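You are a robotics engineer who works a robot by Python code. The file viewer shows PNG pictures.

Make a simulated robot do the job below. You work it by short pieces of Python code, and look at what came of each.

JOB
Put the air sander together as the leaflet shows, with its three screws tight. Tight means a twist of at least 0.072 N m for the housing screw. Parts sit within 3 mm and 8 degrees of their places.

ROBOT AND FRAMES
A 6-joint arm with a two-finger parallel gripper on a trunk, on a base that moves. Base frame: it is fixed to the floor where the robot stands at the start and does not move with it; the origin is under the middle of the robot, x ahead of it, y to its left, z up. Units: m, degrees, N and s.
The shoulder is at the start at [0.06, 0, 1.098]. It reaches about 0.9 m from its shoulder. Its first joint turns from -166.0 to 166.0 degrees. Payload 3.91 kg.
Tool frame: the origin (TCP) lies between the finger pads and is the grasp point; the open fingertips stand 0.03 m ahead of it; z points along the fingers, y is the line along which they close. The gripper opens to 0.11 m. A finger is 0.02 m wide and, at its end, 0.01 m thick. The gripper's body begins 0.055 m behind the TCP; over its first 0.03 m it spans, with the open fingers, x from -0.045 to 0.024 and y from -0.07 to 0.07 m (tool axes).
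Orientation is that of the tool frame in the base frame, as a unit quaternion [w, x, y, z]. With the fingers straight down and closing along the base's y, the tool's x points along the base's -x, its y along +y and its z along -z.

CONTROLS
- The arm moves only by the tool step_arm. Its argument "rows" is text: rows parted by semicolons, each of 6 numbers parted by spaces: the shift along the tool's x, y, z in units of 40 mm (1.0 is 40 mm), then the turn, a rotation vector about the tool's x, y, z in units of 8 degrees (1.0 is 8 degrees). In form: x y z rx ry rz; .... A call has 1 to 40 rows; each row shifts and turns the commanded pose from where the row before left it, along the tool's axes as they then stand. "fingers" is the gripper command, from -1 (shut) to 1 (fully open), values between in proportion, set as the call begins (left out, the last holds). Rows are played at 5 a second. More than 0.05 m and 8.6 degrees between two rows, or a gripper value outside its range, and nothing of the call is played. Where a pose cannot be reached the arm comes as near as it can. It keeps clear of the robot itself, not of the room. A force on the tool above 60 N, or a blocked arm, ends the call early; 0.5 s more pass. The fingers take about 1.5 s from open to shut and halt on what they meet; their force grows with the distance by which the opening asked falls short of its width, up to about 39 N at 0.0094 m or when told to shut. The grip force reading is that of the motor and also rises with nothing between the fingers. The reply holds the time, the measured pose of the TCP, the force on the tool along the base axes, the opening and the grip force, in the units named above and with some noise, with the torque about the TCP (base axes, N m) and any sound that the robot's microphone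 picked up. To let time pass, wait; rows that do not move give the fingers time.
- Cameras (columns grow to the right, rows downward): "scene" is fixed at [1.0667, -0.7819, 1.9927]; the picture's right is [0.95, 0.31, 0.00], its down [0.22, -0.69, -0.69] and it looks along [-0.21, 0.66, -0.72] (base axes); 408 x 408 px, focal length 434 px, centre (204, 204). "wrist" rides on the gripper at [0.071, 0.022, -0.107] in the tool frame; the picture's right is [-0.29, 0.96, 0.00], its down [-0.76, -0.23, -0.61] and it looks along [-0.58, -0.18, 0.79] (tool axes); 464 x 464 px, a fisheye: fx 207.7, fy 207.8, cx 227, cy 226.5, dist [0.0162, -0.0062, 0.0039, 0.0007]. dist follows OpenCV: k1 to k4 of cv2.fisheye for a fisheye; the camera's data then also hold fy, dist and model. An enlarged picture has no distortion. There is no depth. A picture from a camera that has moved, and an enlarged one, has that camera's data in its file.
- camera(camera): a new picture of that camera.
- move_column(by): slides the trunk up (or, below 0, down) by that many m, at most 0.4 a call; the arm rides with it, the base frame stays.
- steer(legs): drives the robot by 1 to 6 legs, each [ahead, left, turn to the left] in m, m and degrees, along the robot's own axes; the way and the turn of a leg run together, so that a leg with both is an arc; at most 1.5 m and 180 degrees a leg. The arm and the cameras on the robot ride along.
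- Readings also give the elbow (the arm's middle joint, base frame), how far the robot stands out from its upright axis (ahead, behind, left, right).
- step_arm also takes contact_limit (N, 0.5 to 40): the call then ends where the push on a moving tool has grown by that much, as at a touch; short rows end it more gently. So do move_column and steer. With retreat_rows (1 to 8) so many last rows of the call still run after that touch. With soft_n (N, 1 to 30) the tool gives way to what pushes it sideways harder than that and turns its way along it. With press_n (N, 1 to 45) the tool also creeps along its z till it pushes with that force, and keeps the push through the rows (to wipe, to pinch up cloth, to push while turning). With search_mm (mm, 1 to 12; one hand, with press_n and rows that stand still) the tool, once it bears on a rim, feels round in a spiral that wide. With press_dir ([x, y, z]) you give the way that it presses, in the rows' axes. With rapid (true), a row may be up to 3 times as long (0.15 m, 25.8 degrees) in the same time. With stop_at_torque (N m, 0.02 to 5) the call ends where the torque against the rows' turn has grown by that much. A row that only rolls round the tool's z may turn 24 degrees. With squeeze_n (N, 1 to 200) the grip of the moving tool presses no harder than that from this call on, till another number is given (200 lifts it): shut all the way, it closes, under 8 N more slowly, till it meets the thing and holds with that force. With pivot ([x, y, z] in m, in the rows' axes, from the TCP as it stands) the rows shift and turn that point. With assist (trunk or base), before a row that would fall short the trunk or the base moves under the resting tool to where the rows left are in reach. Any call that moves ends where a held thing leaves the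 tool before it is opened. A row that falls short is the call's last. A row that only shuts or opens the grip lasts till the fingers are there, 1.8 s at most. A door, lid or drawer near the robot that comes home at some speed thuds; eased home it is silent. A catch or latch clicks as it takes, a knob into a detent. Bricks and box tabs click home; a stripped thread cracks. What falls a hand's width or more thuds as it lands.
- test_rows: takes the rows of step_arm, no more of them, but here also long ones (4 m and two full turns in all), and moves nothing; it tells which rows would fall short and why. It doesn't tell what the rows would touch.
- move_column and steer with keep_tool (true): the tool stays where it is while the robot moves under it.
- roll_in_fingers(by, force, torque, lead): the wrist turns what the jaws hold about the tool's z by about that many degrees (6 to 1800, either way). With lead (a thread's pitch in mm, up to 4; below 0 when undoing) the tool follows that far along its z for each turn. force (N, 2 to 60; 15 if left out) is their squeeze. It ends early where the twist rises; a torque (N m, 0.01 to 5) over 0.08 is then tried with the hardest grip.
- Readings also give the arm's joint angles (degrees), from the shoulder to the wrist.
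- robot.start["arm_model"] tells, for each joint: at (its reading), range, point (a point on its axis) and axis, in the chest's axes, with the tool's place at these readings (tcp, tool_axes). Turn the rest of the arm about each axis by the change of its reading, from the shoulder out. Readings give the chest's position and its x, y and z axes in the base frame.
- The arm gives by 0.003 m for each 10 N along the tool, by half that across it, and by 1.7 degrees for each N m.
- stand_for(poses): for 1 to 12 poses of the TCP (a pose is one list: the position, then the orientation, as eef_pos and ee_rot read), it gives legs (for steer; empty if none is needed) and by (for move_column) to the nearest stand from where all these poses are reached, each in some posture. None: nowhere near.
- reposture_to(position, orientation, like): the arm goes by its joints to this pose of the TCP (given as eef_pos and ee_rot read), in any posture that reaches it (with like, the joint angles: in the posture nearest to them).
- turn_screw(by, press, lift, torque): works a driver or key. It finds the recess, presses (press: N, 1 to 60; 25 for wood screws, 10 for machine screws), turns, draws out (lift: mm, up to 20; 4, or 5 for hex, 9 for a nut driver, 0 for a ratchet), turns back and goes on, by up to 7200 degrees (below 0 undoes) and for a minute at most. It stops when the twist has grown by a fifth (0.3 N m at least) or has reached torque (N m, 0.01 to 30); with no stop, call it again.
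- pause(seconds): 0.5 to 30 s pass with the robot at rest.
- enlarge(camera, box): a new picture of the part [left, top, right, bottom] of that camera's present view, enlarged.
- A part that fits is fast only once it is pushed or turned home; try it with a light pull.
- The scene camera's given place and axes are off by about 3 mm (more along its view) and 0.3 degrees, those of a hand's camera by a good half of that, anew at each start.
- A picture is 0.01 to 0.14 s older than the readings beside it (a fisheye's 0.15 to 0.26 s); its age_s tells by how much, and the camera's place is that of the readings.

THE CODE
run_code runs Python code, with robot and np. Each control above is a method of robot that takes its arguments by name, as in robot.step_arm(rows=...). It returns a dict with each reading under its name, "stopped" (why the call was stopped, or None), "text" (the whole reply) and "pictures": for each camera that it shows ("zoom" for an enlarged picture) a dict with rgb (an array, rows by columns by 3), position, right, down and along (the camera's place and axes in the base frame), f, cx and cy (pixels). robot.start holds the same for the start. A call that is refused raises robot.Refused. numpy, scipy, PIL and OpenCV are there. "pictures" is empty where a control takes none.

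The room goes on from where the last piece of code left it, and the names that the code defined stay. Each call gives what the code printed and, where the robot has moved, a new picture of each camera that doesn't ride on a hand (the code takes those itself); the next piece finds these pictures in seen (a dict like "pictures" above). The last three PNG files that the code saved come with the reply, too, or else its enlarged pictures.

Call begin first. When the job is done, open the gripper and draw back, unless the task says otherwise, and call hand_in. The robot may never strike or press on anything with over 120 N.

Request:
begin()

```text
The code runs in /workdir/runs/start0.
clock: 0.0
eef_pos: [0.422, -0.1858, 1.1437]
ee_rot: [0.001, 0.0, 1.0, 0.0]
wrist_force: [0.0, -0.7, -0.2]
moment: [-0.01, 0.01, -0.03]
grip_width: 0.1103
gripper_force: 0.2
joint angles: [27.3, 18.3, 0.0, 84.6, 0.0, 77.2, -27.3]
elbow: [0.1384, -0.0408, 1.4532]
trunk travel left (down, up): [-0.538, 0.052]
robot x, y, heading: [-0.0015, -0.0016, 0.0]
stands out: [0.474, 0.296, 0.296, 0.296]
chest position: [0.0006, 0.0007, 1.0983]
chest axes: [[1.0, 0.0, -0.0004], [0.0, 1.0, -0.0001], [0.0004, 0.0001, 1.0]]
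at 0 s; pictures: scene
```

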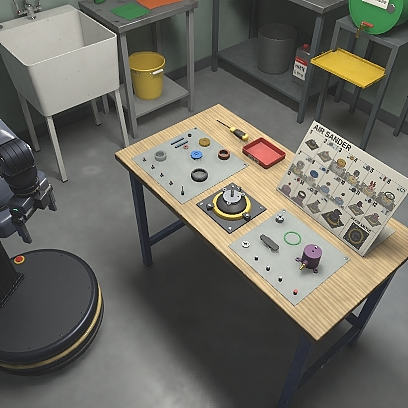

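```python
from PIL import Image
import json
print({k:v for k,v in robot.start.items() if k not in('pictures','text')})
def save(p,name,scale=1):
    im=Image.fromarray(p['rgb'])
    if scale!=1: im=im.resize((int(im.width*scale),int(im.height*scale)),Image.LANCZOS)
    im.save(name)
r=robot.enlarge(camera='scene',box=[270,115,408,260]); print(r['text']); p=r['pictures']['zoom']; print(p['rgb'].shape,{k:v for k,v in p.items() if k!='rgb'}); save(p,'a.png',2)
r=robot.enlarge(camera='scene',box=[120,105,290,235]); save(r['pictures']['zoom'],'b.png',2)
r=robot.enlarge(camera='scene',box=[190,175,360,310]); save(r['pictures']['zoom'],'c.png',2)
```

```text
{'stopped': None, 'clock': 0.0, 'eef_pos': [0.422, -0.1858, 1.1437], 'ee_rot': [0.001, 0.0, 1.0, 0.0], 'wrist_force': [0.0, -0.7, -0.2], 'moment': [-0.01, 0.01, -0.03], 'grip_width': 0.1103, 'gripper_force': 0.2, 'joint angles': [27.3, 18.3, 0.0, 84.6, 0.0, 77.2, -27.3], 'elbow': [0.1384, -0.0408, 1.4532], 'trunk travel left (down, up)': [-0.538, 0.052], 'robot x, y, heading': [-0.0015, -0.0016, 0.0], 'stands out': [0.474, 0.296, 0.296, 0.296], 'chest position': [0.0006, 0.0007, 1.0983], 'chest axes': [[1.0, 0.0, -0.0004], [0.0, 1.0, -0.0001], [0.0004, 0.0001, 1.0]], 'arm_model': {'at': [27.3, 18.26, 0.0, 84.55, 0.0, 77.18, -27.3], 'range': [[-164.0, 164.0], [-84.0, 118.0], [0.0, 0.0], [2.0, 152.0], [-164.0, 164.0], [-115.0, 115.0], [-172.0, 172.0]], 'point': [[0.0596, -0.0001, -0.1654], [0.0595, -0.0001, 0.0002], [0.0899, -0.0158, 0.1039], [0.1354, -0.0394, 0.3553], [0.2227, -0.0844, 0.3022], [0.4207, -0.1866, 0.2516], [0.4207, -0.1866, 0.1816]], 'axis': [[0.0004, 0.0001, -1.0], [0.4587, 0.8886, 0.0003], [0.0, 0.0, 0.0], [0.4587, 0.8886, 0.0003], [0.8666, -0.4472, -0.2215], [0.4587, 0.8886, 0.0002], [0.0004, 0.0, -1.0]],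 'slides': [False, False, False, False, False, False, False], 'tcp': [0.4208, -0.1866, 0.0466], 'tool_axes': [[-1.0, 0.0, -0.0004], [0.0, 1.0, 0.0], [0.0004, 0.0, -1.0]]}}
2.81 times; it has an f, cx and cy of its own
(408, 408, 3) {'position': array([ 1.0667, -0.7819,  1.9927]), 'right': array([0.9511, 0.3088, 0.    ]), 'down': array([ 0.2228, -0.6862, -0.6925]), 'along': array([-0.2138,  0.6586, -0.7214]), 'f': 1221.8, 'cx': -166.0, 'cy': 250.4, 'age_s': 0.022}
at 0 s; pictures: a.png, b.png, c.png
```

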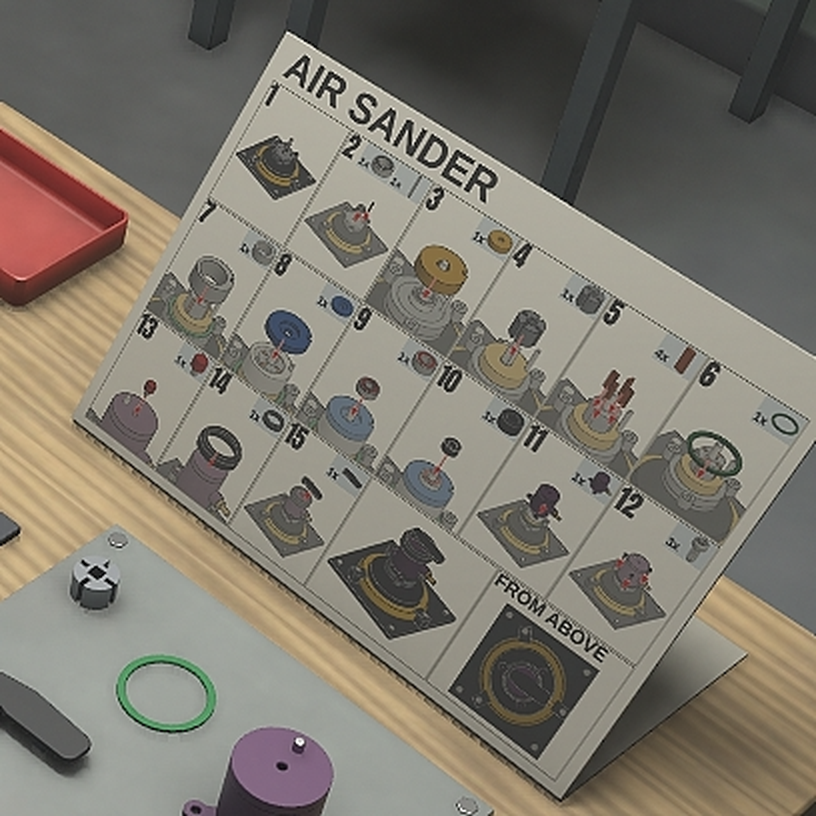

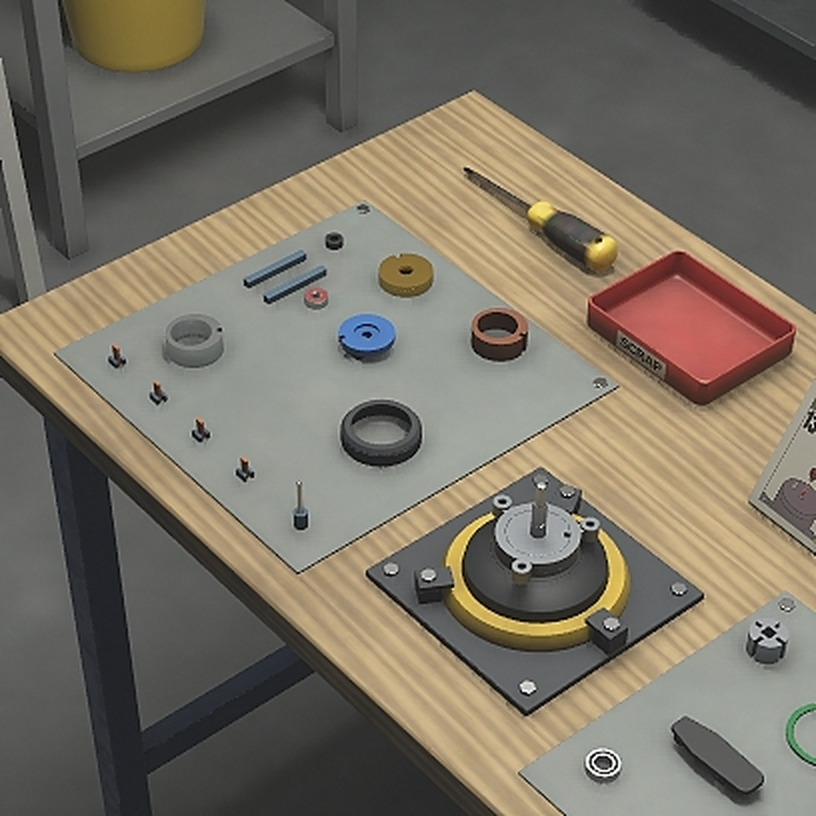

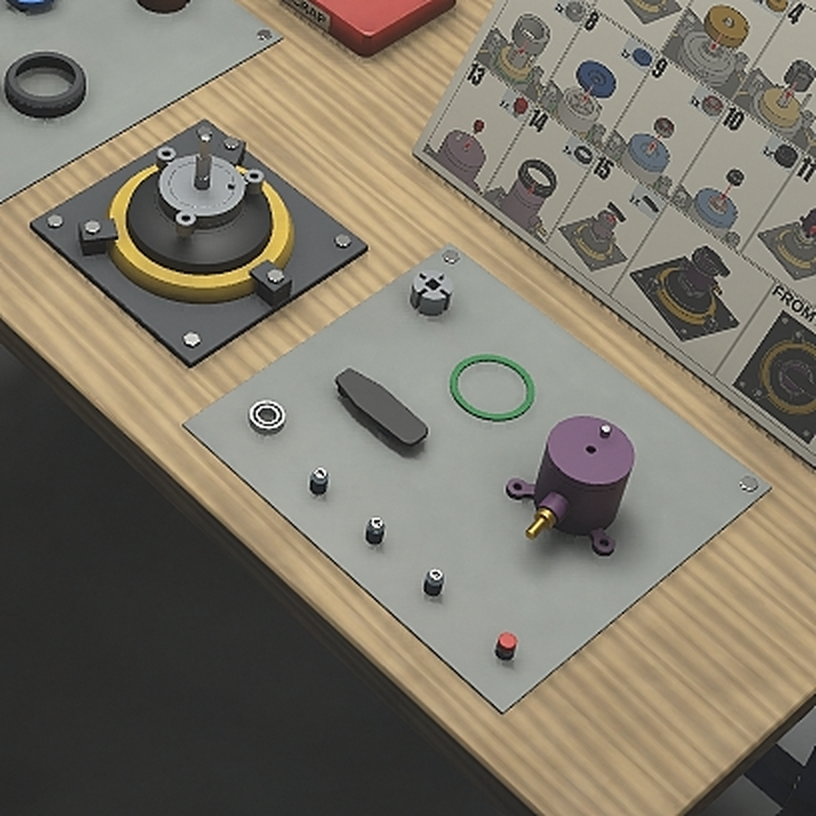

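```python
import cv2
def mosaic(cam,box,tile=68):
    l,t,r_,b=box
    nx=int(np.ceil((r_-l)/tile)); ny=int(np.ceil((b-t)/tile))
    out=np.zeros((ny*408,nx*408,3),np.uint8)
    for j in range(ny):
        for i in range(nx):
            z=robot.enlarge(camera=cam,box=[l+i*tile,t+j*tile,l+(i+1)*tile,t+(j+1)*tile])['pictures']['zoom']
            out[j*408:(j+1)*408,i*408:(i+1)*408]=z['rgb']
    return out,z
M,z=mosaic('scene',[272,118,408,254]); print(M.shape,{k:v for k,v in z.items() if k!='rgb'})
Image.fromarray(M).resize((1632,1632),Image.LANCZOS).save('a.png')
```

```text
(816, 816, 3) {'position': array([ 1.0667, -0.7819,  1.9927]), 'right': array([0.9511, 0.3088, 0.    ]), 'down': array([ 0.2228, -0.6862, -0.6925]), 'along': array([-0.2138,  0.6586, -0.7214]), 'f': 2605.3, 'cx': -816.0, 'cy': 108.0, 'age_s': 0.022}
at 0 s; pictures: a.png
```

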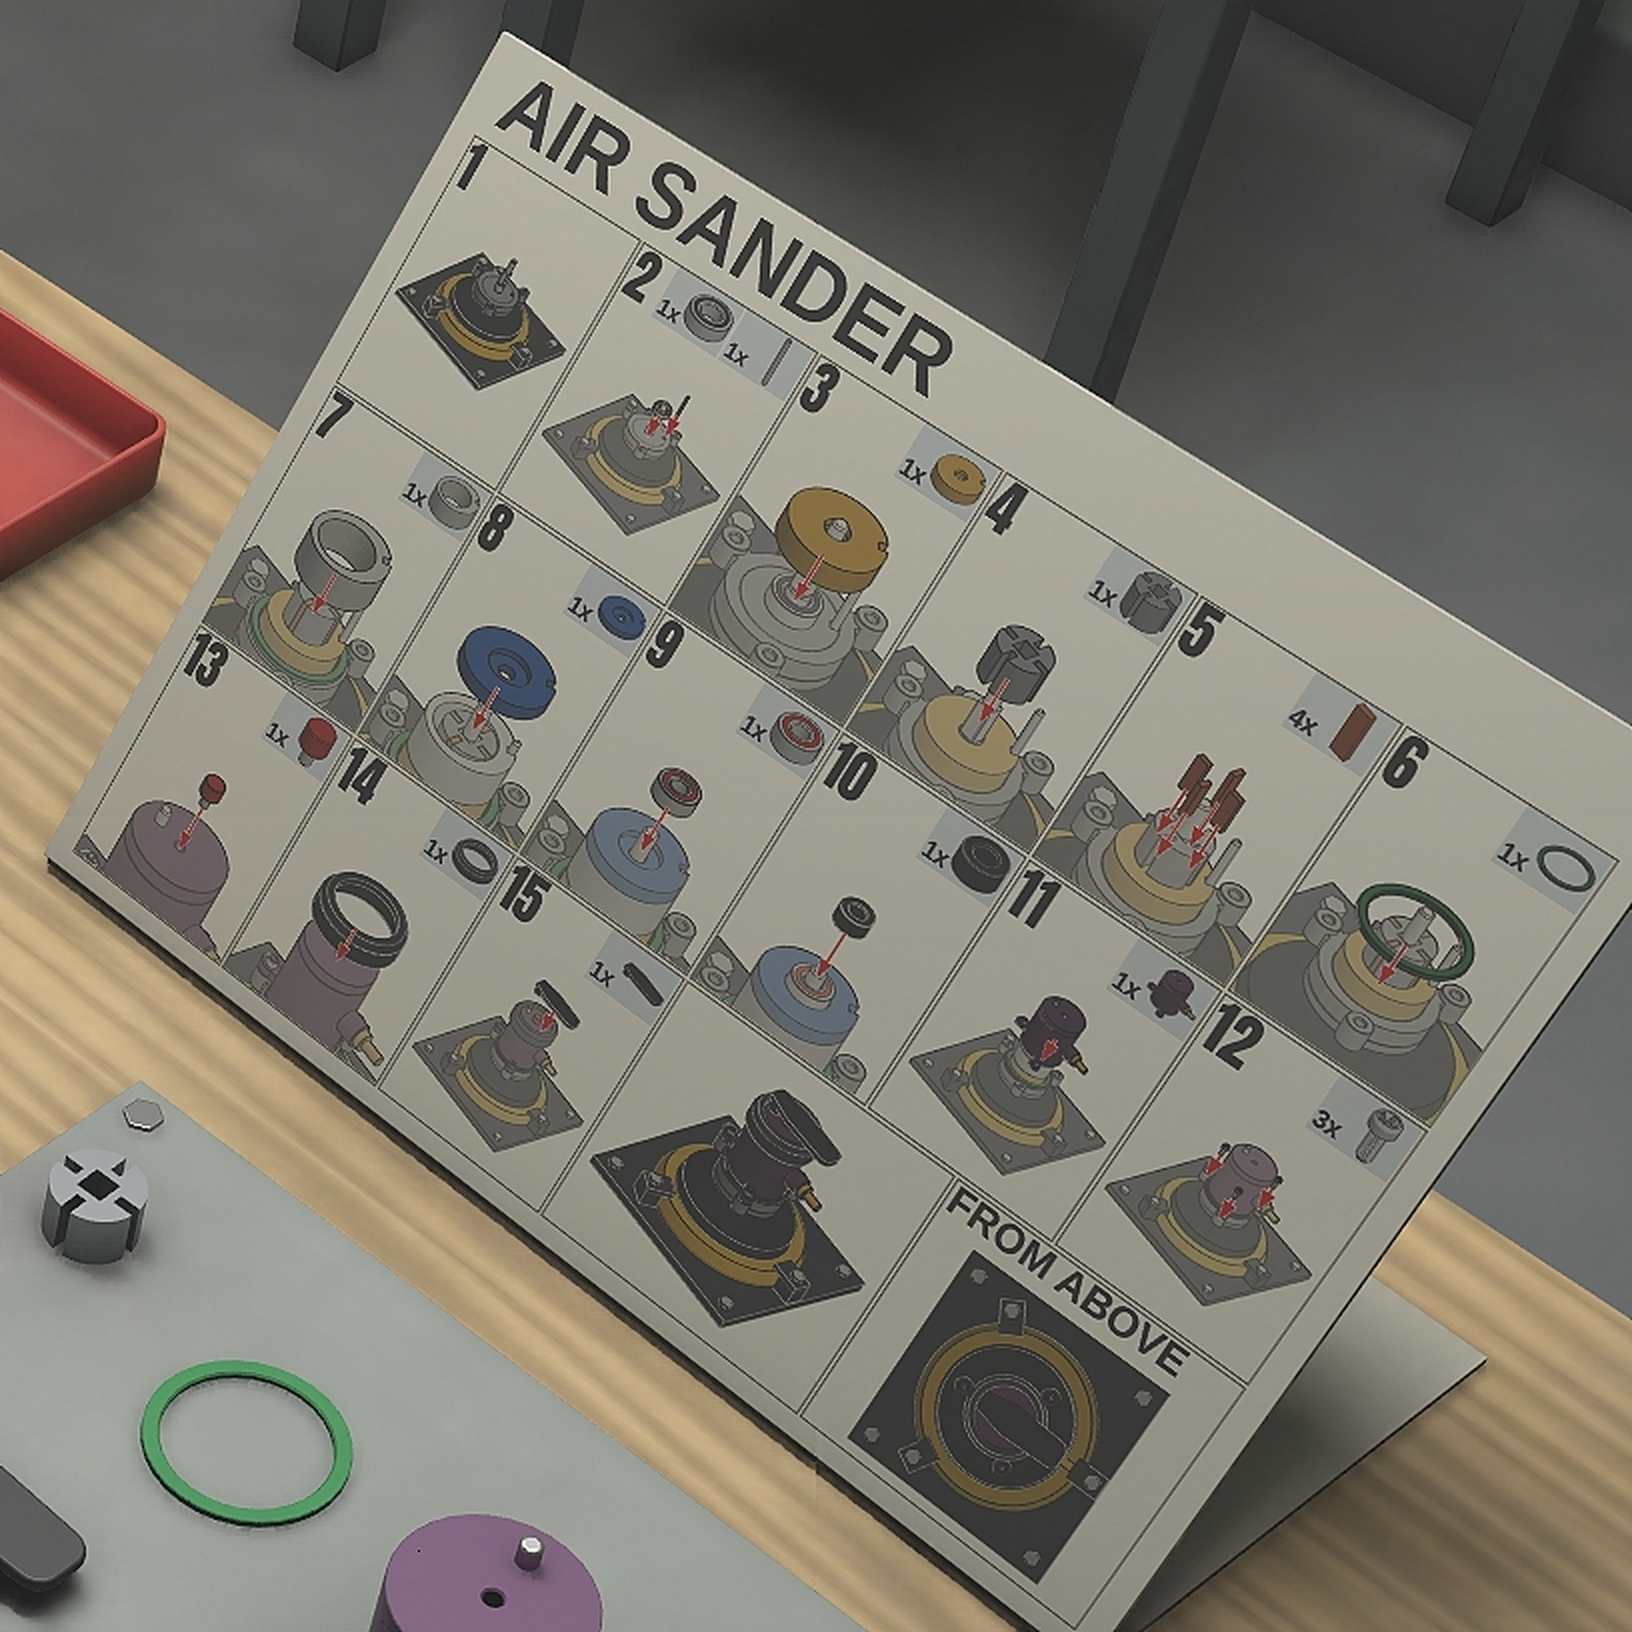

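```python
M,z=mosaic('scene',[126,112,262,248]); Image.fromarray(M).resize((1632,1632),Image.LANCZOS).save('a.png')
M,z=mosaic('scene',[215,175,351,311]); Image.fromarray(M).resize((1632,1632),Image.LANCZOS).save('b.png')
r=robot.camera(camera='wrist'); p=r['pictures']['wrist']; print({k:v for k,v in p.items() if k!='rgb'}); save(p,'c.png',2)
```

```text
{'position': array([ 0.3498, -0.1646,  1.2496]), 'right': array([2.899e-01, 9.571e-01, 5.000e-04]), 'down': array([ 0.7603, -0.2306,  0.6073]), 'along': array([ 0.5813, -0.1756, -0.7945]), 'f': 207.7, 'cx': 227.0, 'cy': 226.5, 'fy': 207.8, 'dist': array([ 0.0162, -0.0062,  0.0039,  0.0007]), 'model': 'fisheye', 'age_s': 0.219}
at 0 s; pictures: a.png, b.png, c.png
```

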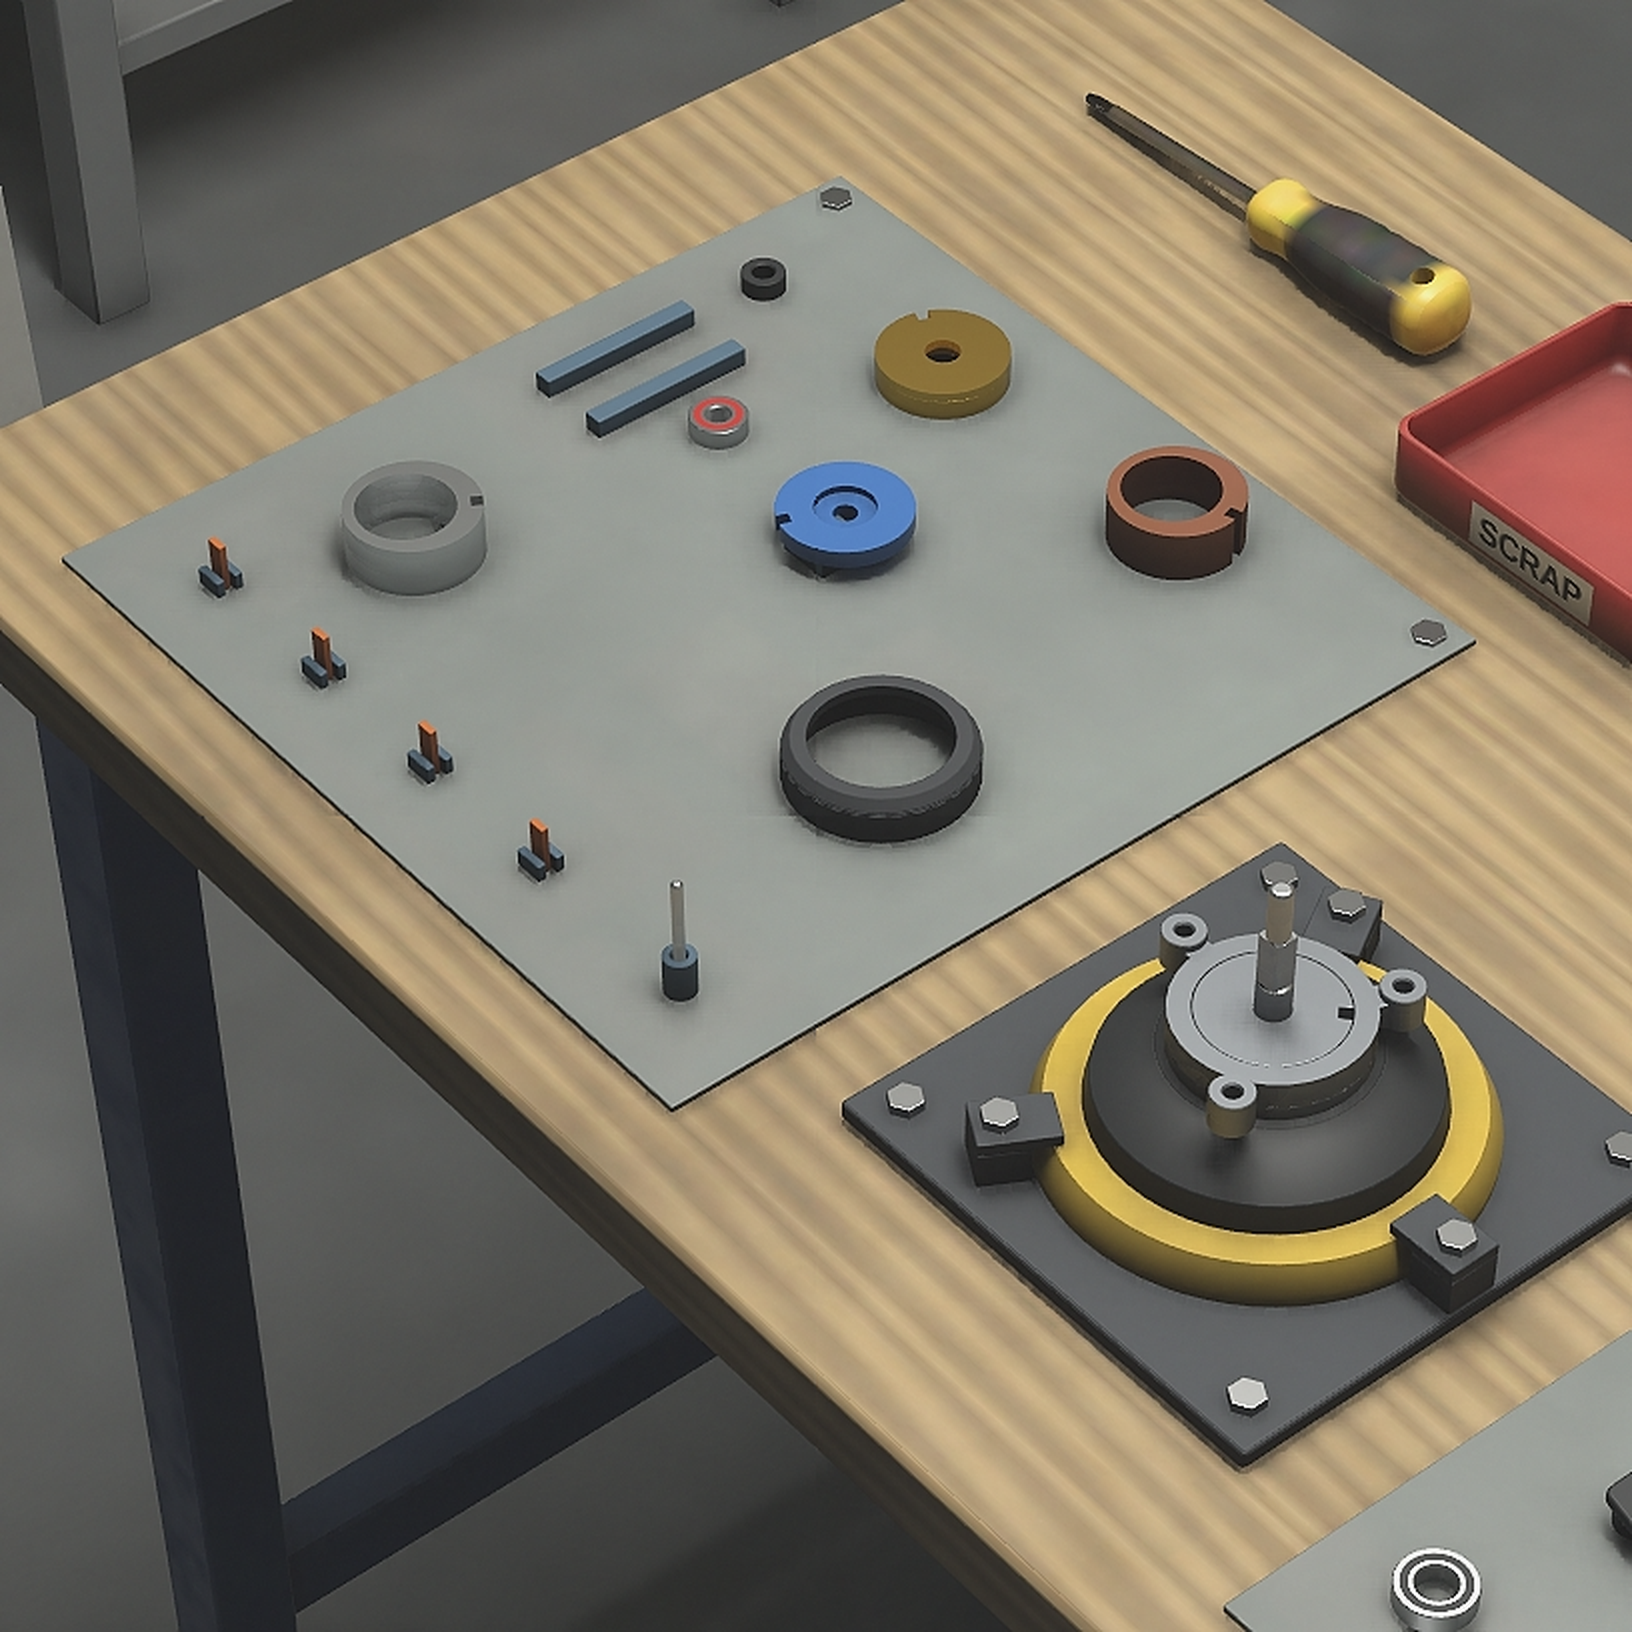

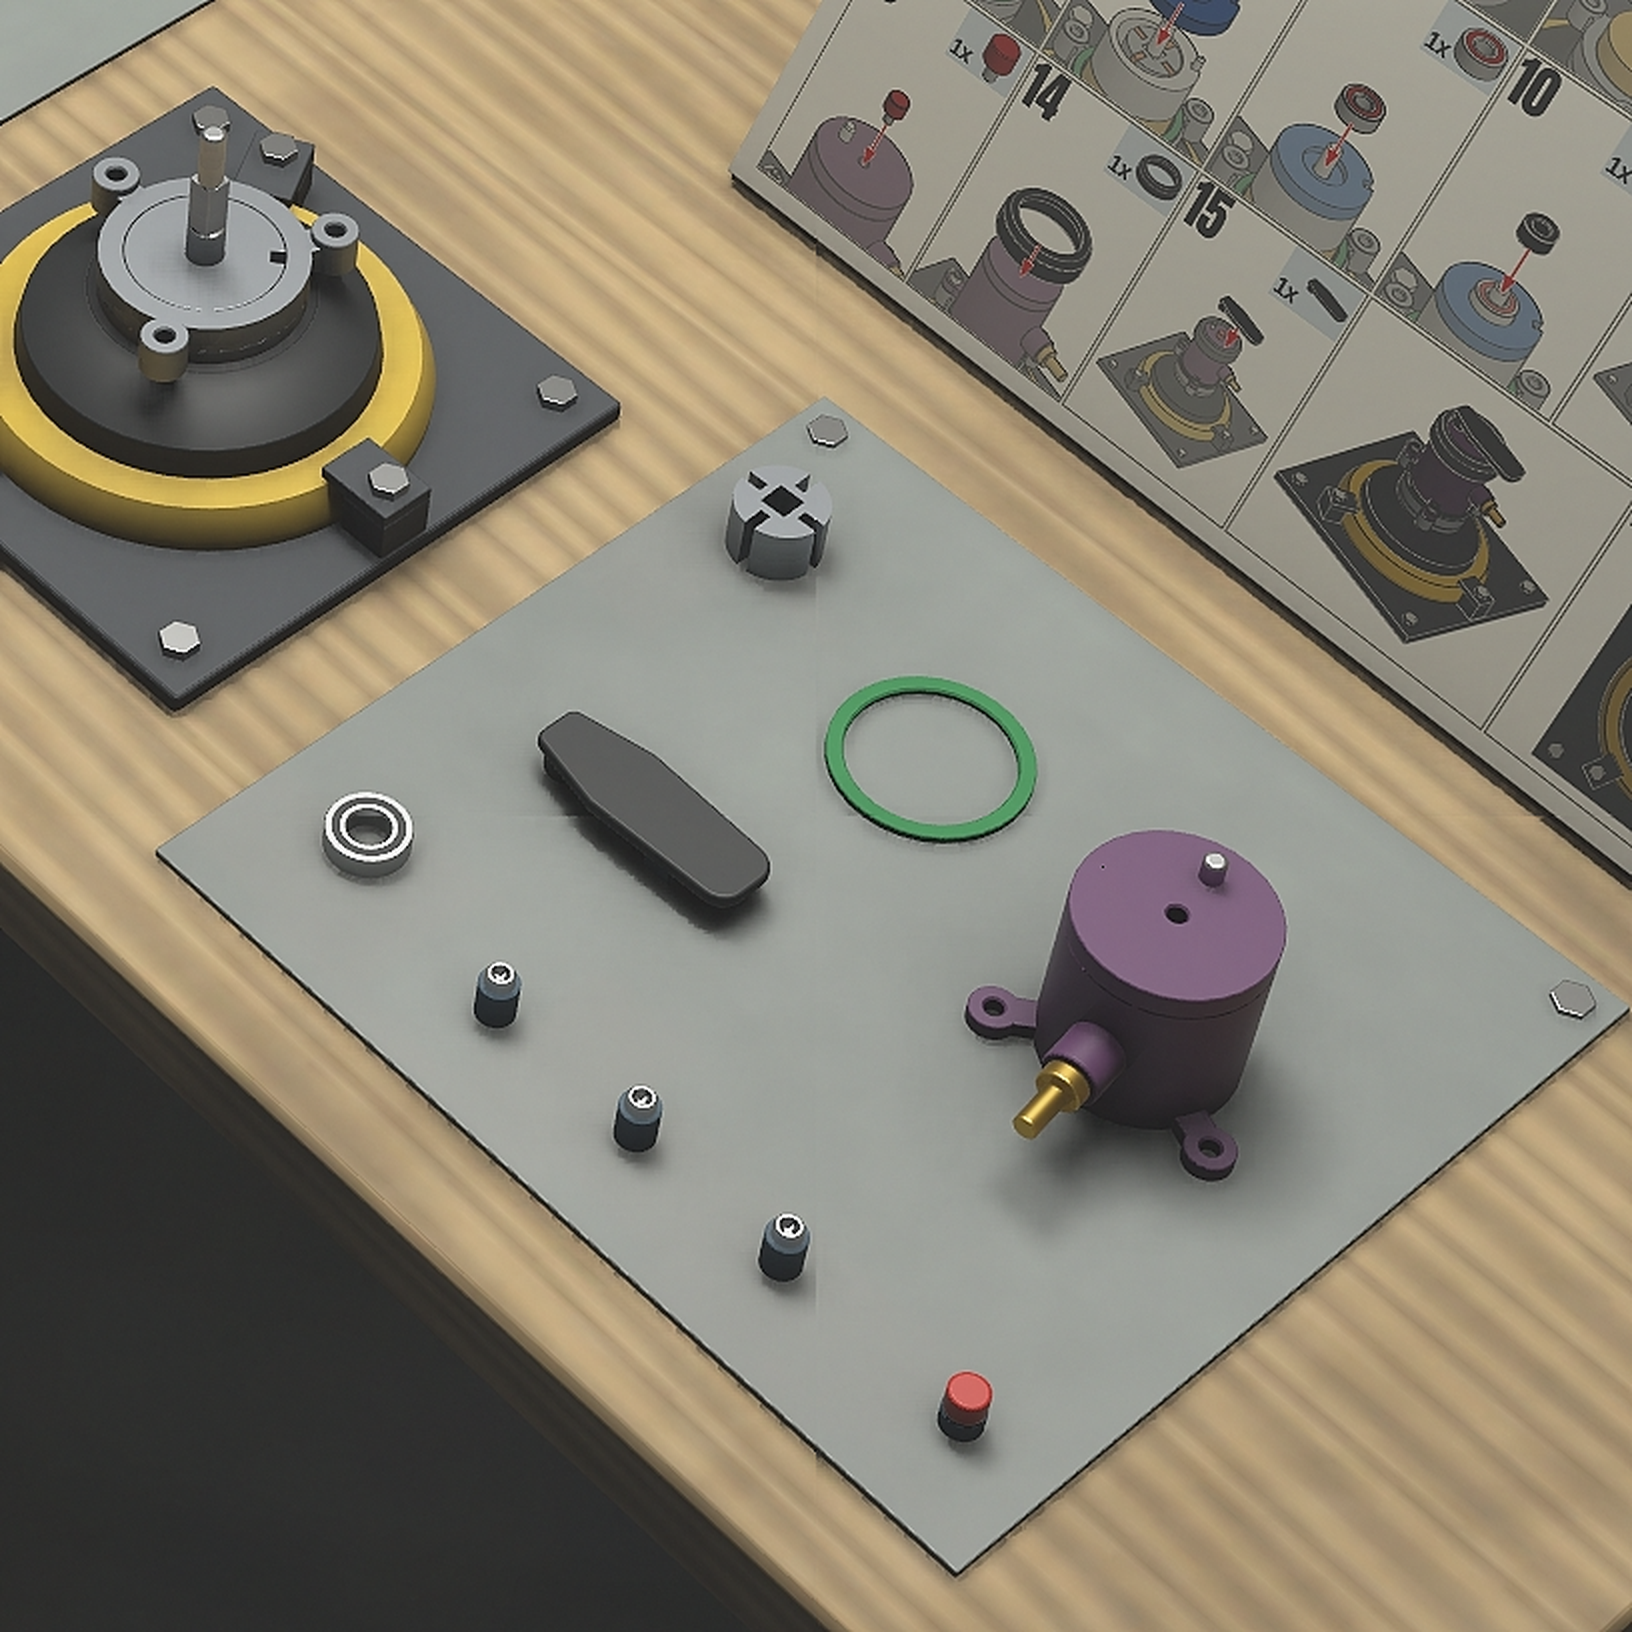

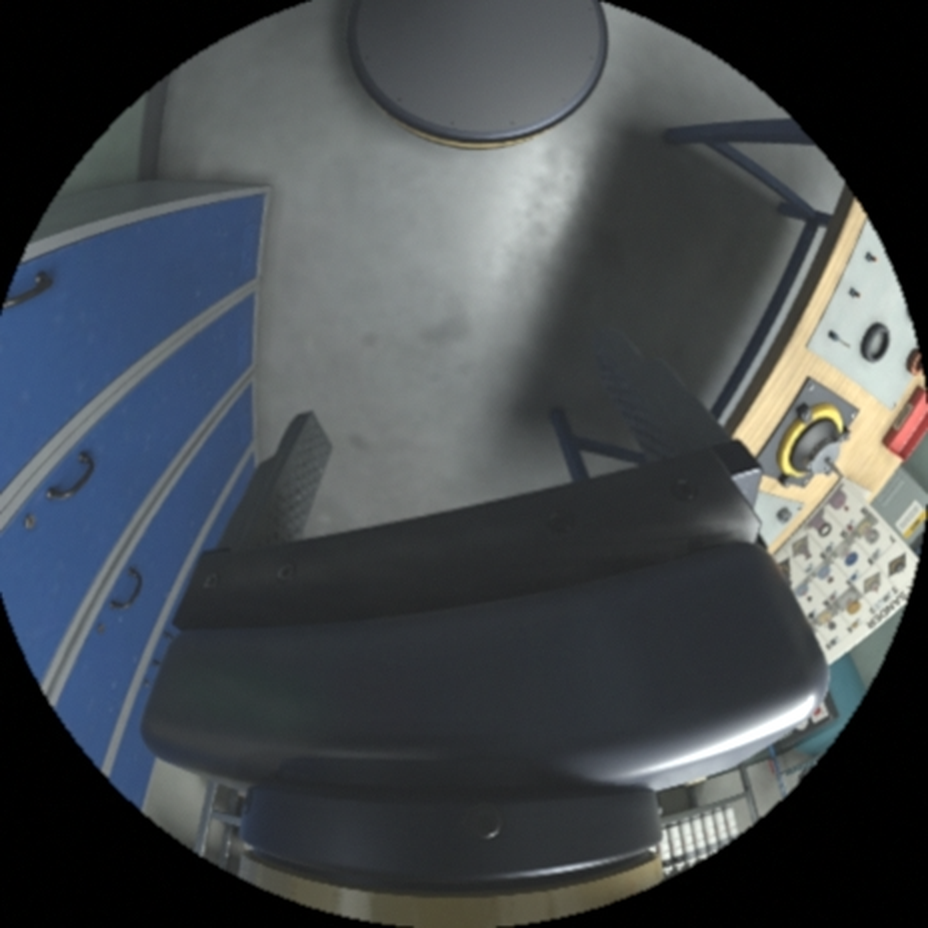

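```python
lib = r'''
import numpy as np, cv2
from PIL import Image, ImageDraw
from scipy.spatial.transform import Rotation as Ro
def camR(p):
    R=np.stack([p['right'],p['down'],p['along']],1).astype(float)
    u,s,vt=np.linalg.svd(R); return u@vt
def ray(p,u,v):
    if p.get('model')=='fisheye':
        x=(u-p['cx'])/p['f']; y=(v-p['cy'])/p['fy']; td=np.hypot(x,y); k=p['dist']; t=td
        for _ in range(20): t=td/(1+k[0]*t**2+k[1]*t**4+k[2]*t**6+k[3]*t**8)
        d=np.array([x/td*np.sin(t),y/td*np.sin(t),np.cos(t)])
    else:
        d=np.array([(u-p['cx'])/p['f'],(v-p['cy'])/p['f'],1.0])
    d=camR(p)@d
    return np.array(p['position'],float), d/np.linalg.norm(d)
def proj(p,X):
    X=np.asarray(X,float); c=(X-p['position'])@camR(p)
    if p.get('model')=='fisheye':
        r=np.hypot(c[...,0],c[...,1])+1e-12; t=np.arctan2(r,c[...,2]); k=p['dist']
        td=t*(1+k[0]*t**2+k[1]*t**4+k[2]*t**6+k[3]*t**8)
        return np.stack([p['cx']+p['f']*td*c[...,0]/r,p['cy']+p['fy']*td*c[...,1]/r],-1)
    return np.stack([p['cx']+p['f']*c[...,0]/c[...,2],p['cy']+p['f']*c[...,1]/c[...,2]],-1)
def onz(p,u,v,z):
    o,d=ray(p,u,v); return o+d*(z-o[2])/d[2]
def tri(rays):
    A=np.zeros((3,3)); b=np.zeros(3)
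    for o,d in rays:
        P=np.eye(3)-np.outer(d,d); A+=P; b+=P@o
    X=np.linalg.solve(A,b)
    return X,[float(np.linalg.norm(np.cross(X-o,d))) for o,d in rays]
def q2R(q): return Ro.from_quat([q[1],q[2],q[3],q[0]]).as_matrix()
def R2q(R):
    q=Ro.from_matrix(R).as_quat(); return [float(q[3]),float(q[0]),float(q[1]),float(q[2])]
'''
open('lib.py','w').write(lib); exec(lib)
np.set_printoptions(precision=4,suppress=True,linewidth=150)
S0=robot.camera(camera='scene')['pictures']['scene']; W0=p
print({k:v for k,v in S0.items() if k!='rgb'})
r=robot.enlarge(camera='wrist',box=[370,150,464,260]); Z=r['pictures']['zoom']; print(r['text'],Z['rgb'].shape,{k:v for k,v in Z.items() if k!='rgb'}); save(Z,'a.png',2)
for (a,b) in [((672,1108),(808,349)),((843,1105),(808,378)),((1243,1462),(759,457))]:
    print(tri([ray(S0,126+a[0]/12,112+a[1]/12),ray(W0,b[0]/2,b[1]/2)]))
```

```text
{'position': array([ 1.0667, -0.7819,  1.9927]), 'right': array([0.9511, 0.3088, 0.    ]), 'down': array([ 0.2228, -0.6862, -0.6925]), 'along': array([-0.2138,  0.6586, -0.7214]), 'f': 434.2, 'cx': 204.0, 'cy': 204.0, 'age_s': 0.022}
0.52 times; it has an f, cx and cy of its own (464, 464, 3) {'position': array([ 0.3498, -0.1646,  1.2496]), 'right': array([0.2899, 0.9571, 0.0005]), 'down': array([ 0.7603, -0.2306,  0.6073]), 'along': array([ 0.5813, -0.1756, -0.7945]), 'f': 108.2, 'cx': 231.8, 'cy': 231.8, 'age_s': 0.219}
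(array([0.6372, 0.2737, 0.8113]), [0.0031939152210777224, 0.0031939152210775433])
(array([0.6888, 0.2876, 0.8115]), [0.0004310596278201488, 0.0004310596278201278])
(array([0.8418, 0.2189, 0.7871]), [0.010533818838259412, 0.010533818838259277])
at 0 s; pictures: a.png
```

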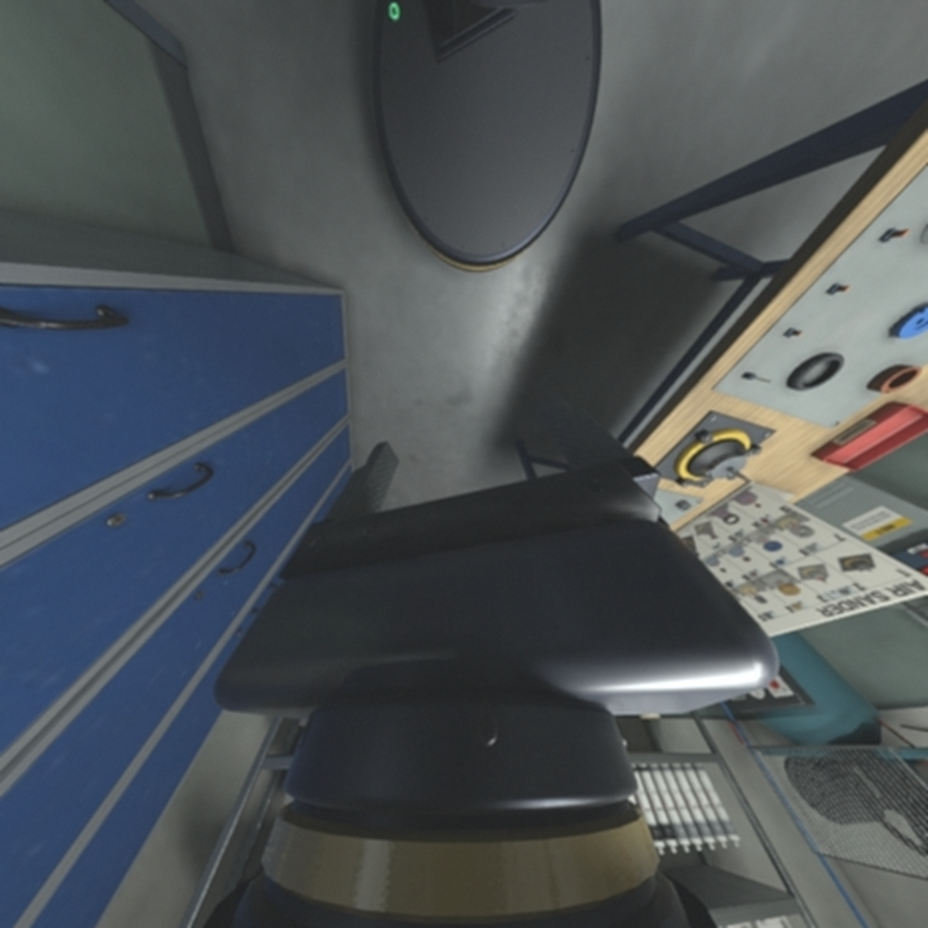

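```python
zt=0.81
for n,(u,v) in dict(c1=(115,153),c2=(219,104),c3=(317,340),c4=(407,257)).items(): print(n,onz(S0,u,v,zt))
A=lambda u,v,z=zt:onz(S0,126+u/12,112+v/12,z)
B=lambda u,v,z=zt:onz(S0,215+u/12,175+v/12,z)
print('mat1',A(63,560),A(840,177),A(1476,642),A(672,1108))
print('mat2',B(157,853),B(825,398),B(1630,1008),B(957,1575))
print('fix',A(843,1105,.816),A(1281,843,.816),B(620,408,.816),A(1243,1455,.816))
print('driver',A(1090,98,.82),A(1460,325,.825))
print('leaf',onz(S0,272+48/12,118+865/12,zt),onz(S0,272+1115/12,118+1650/12,zt),onz(S0,272+1486/12,118+1360/12,zt))
# floor map
def topview(p,z,x0,x1,y0,y1,res):
    xs=np.arange(x0,x1,res); ys=np.arange(y1,y0,-res); X,Y=np.meshgrid(xs,ys)
    uv=proj(p,np.stack([X,Y,np.full_like(X,z)],-1)).astype(np.float32)
    return cv2.remap(p['rgb'],uv[...,0]-.5,uv[...,1]-.5,cv2.INTER_CUBIC)
Image.fromarray(topview(S0,0,-0.8,1.8,-0.9,1.7,0.003)).save('a.png')
Image.fromarray(topview(W0,0,-0.8,1.8,-1.4,1.2,0.003)).save('b.png')
Image.fromarray(topview(S0,zt,0.2,1.6,-0.4,1.0,0.0015)).save('c.png')
```

```text
c1 [0.2631 0.467  0.81  ]
c2 [0.5778 0.9593 0.81  ]
c3 [ 1.1971 -0.1213  0.81  ]
c4 [1.4454 0.2736 0.81  ]
mat1 [0.3444 0.4544 0.81  ] [0.531  0.7503 0.81  ] [0.8248 0.5647 0.81  ] [0.6378 0.2705 0.81  ]
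mat2 [0.8575 0.1319 0.81  ] [1.0066 0.3694 0.81  ] [1.2655 0.2064 0.81  ] [ 1.1167 -0.031   0.81  ]
fix [0.6904 0.283  0.816 ] [0.7891 0.4406 0.816 ] [0.9473 0.3398 0.816 ] [0.848  0.1842 0.816 ]
driver [0.6103 0.8148 0.82  ] [0.7804 0.7153 0.825 ]
leaf [0.9597 0.4559 0.81  ] [1.3097 0.2361 0.81  ] [1.4074 0.3805 0.81  ]
at 0 s; pictures: a.png, b.png, c.png
```

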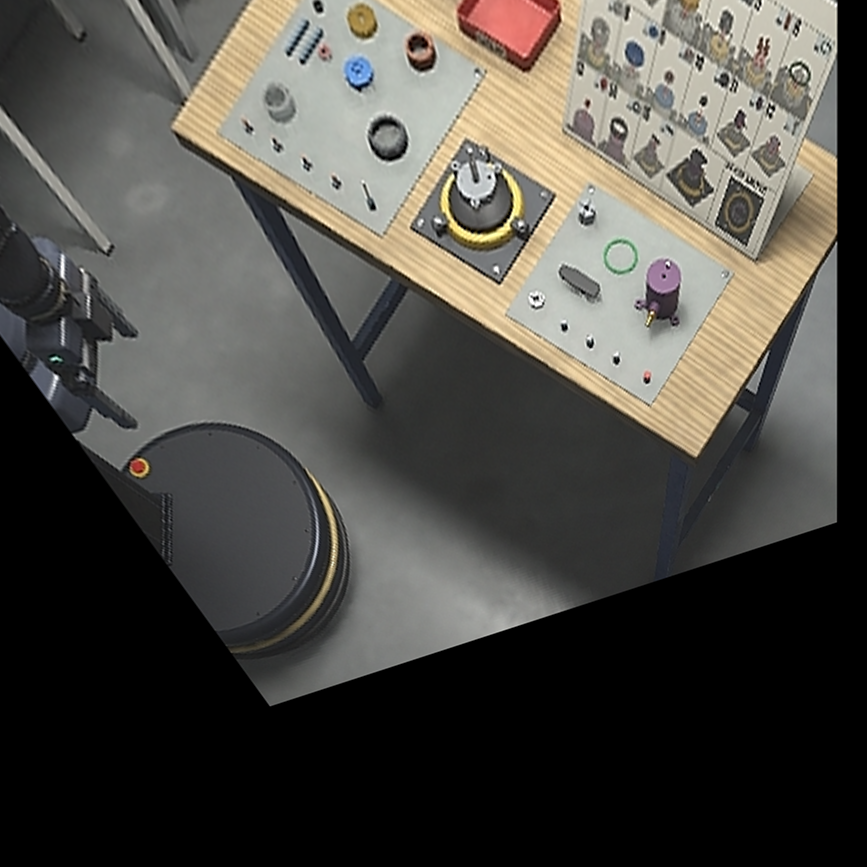

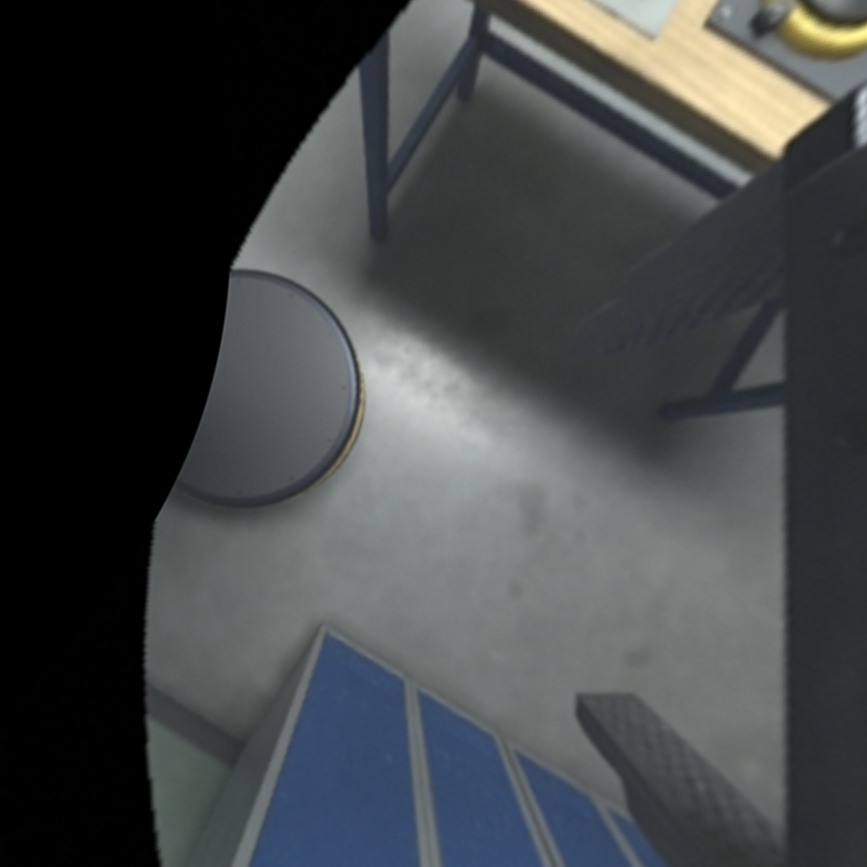

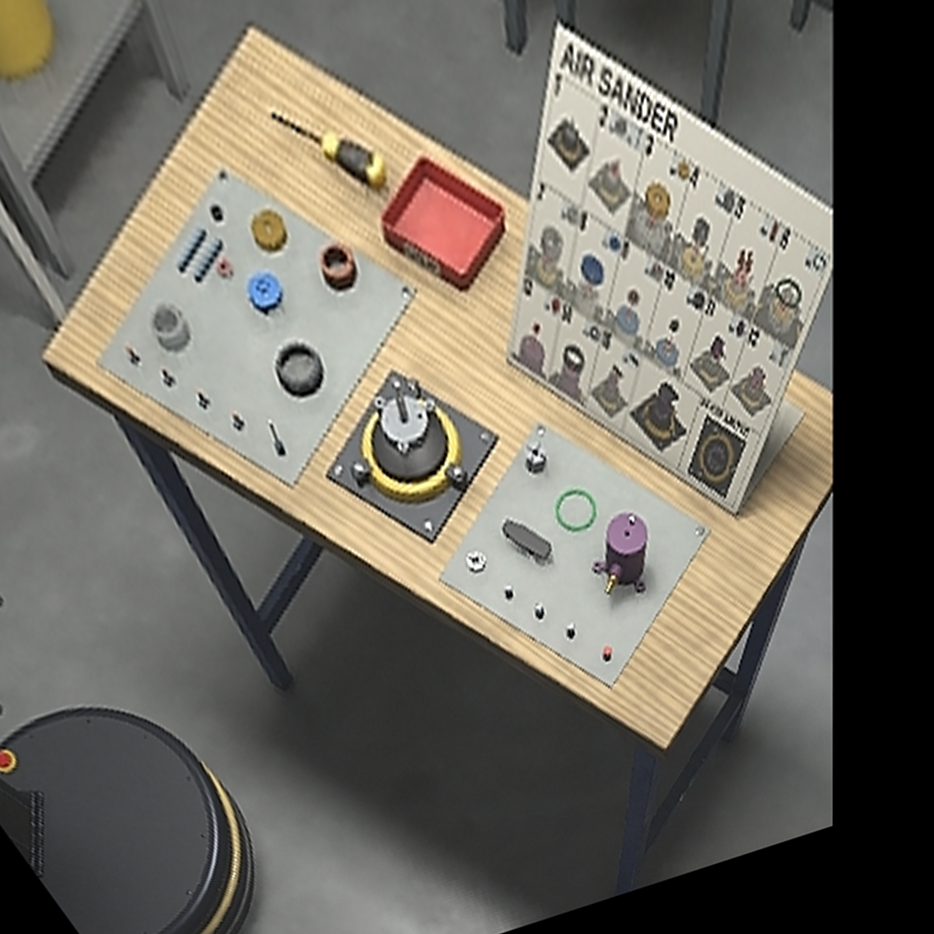

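```python
import time
r=robot.steer(legs=[[0.468,-0.058,0],[0,0,57.8]]); print(r['text'])
P=[];Q=[];C=[]
for i in range(6):
    r=robot.camera(camera='wrist'); C.append(r['pictures']['wrist']['position'])
print(r['text'], r.keys()); print(np.array(C))
for i in range(6):
    r=robot.pause(seconds=0.5); print(r['eef_pos'],r['ee_rot'],r['robot x, y, heading'],r['joint angles'],r['wrist_force'],r['chest position'])
r=robot.camera(camera='wrist'); save(r['pictures']['wrist'],'a.png',2)
```

```text
clock: 5.2
eef_pos: [0.8529, 0.1993, 1.1433]
ee_rot: [0.0, -0.482, 0.876, -0.002]
wrist_force: [0.4, 0.3, 0.1]
moment: [0.0, -0.02, -0.02]
grip_width: 0.1103
gripper_force: 0.0
joint angles: [27.3, 18.3, 0.0, 84.6, -0.1, 77.2, -27.3]
elbow: [0.5778, 0.0359, 1.4511]
trunk travel left (down, up): [-0.538, 0.052]
robot x, y, heading: [0.4692, -0.0609, 57.7]
stands out: [0.474, 0.296, 0.296, 0.296]
chest position: [0.4693, -0.0561, 1.0974]
chest axes: [[0.5359, 0.8443, -0.0004], [-0.8443, 0.5359, -0.0002], [0.0001, 0.0004, 1.0]]
taken dict_keys(['stopped', 'text', 'taken', 'pictures'])
[[0.7954 0.1506 1.2501]
 [0.7954 0.1506 1.2501]
 [0.7954 0.1506 1.2501]
 [0.7954 0.1506 1.2501]
 [0.7954 0.1506 1.2501]
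 [0.7954 0.1506 1.2501]]
[0.8532, 0.1989, 1.1433] [0.0, -0.481, 0.877, -0.001] [0.4692, -0.0608, 57.6] [27.3, 18.2, 0.0, 84.6, 0.0, 77.2, -27.3] [-1.0, -0.4, -0.2] [0.4693, -0.0561, 1.0974]
[0.8533, 0.1988, 1.1433] [0.0, -0.481, 0.877, -0.001] [0.4692, -0.0608, 57.6] [27.3, 18.3, 0.0, 84.6, 0.0, 77.2, -27.3] [0.0, -0.1, 0.3] [0.4693, -0.0561, 1.0974]
[0.8533, 0.1988, 1.1433] [0.0, -0.481, 0.877, -0.001] [0.4692, -0.0608, 57.6] [27.3, 18.3, 0.0, 84.6, 0.0, 77.2, -27.3] [1.0, -0.1, 0.2] [0.4693, -0.0561, 1.0974]
[0.8533, 0.1988, 1.1433] [0.0, -0.481, 0.877, -0.001] [0.4692, -0.0608, 57.6] [27.3, 18.3, 0.0, 84.6, 0.0, 77.2, -27.3] [0.3, -0.1, 0.1] [0.4693, -0.0561, 1.0974]
[0.8533, 0.1988, 1.1433] [0.0, -0.481, 0.877, -0.001] [0.4692, -0.0608, 57.6] [27.3, 18.3, 0.0, 84.6, 0.0, 77.2, -27.3] [-0.2, 0.6, 0.6] [0.4693, -0.0561, 1.0974]
[0.8533, 0.1988, 1.1433] [0.0, -0.481, 0.877, -0.001] [0.4692, -0.0608, 57.6] [27.3, 18.3, 0.0, 84.6, 0.0, 77.2, -27.3] [-0.2, -0.7, 0.7] [0.4693, -0.0561, 1.0974]
at 8 s; pictures: scene, a.png
```

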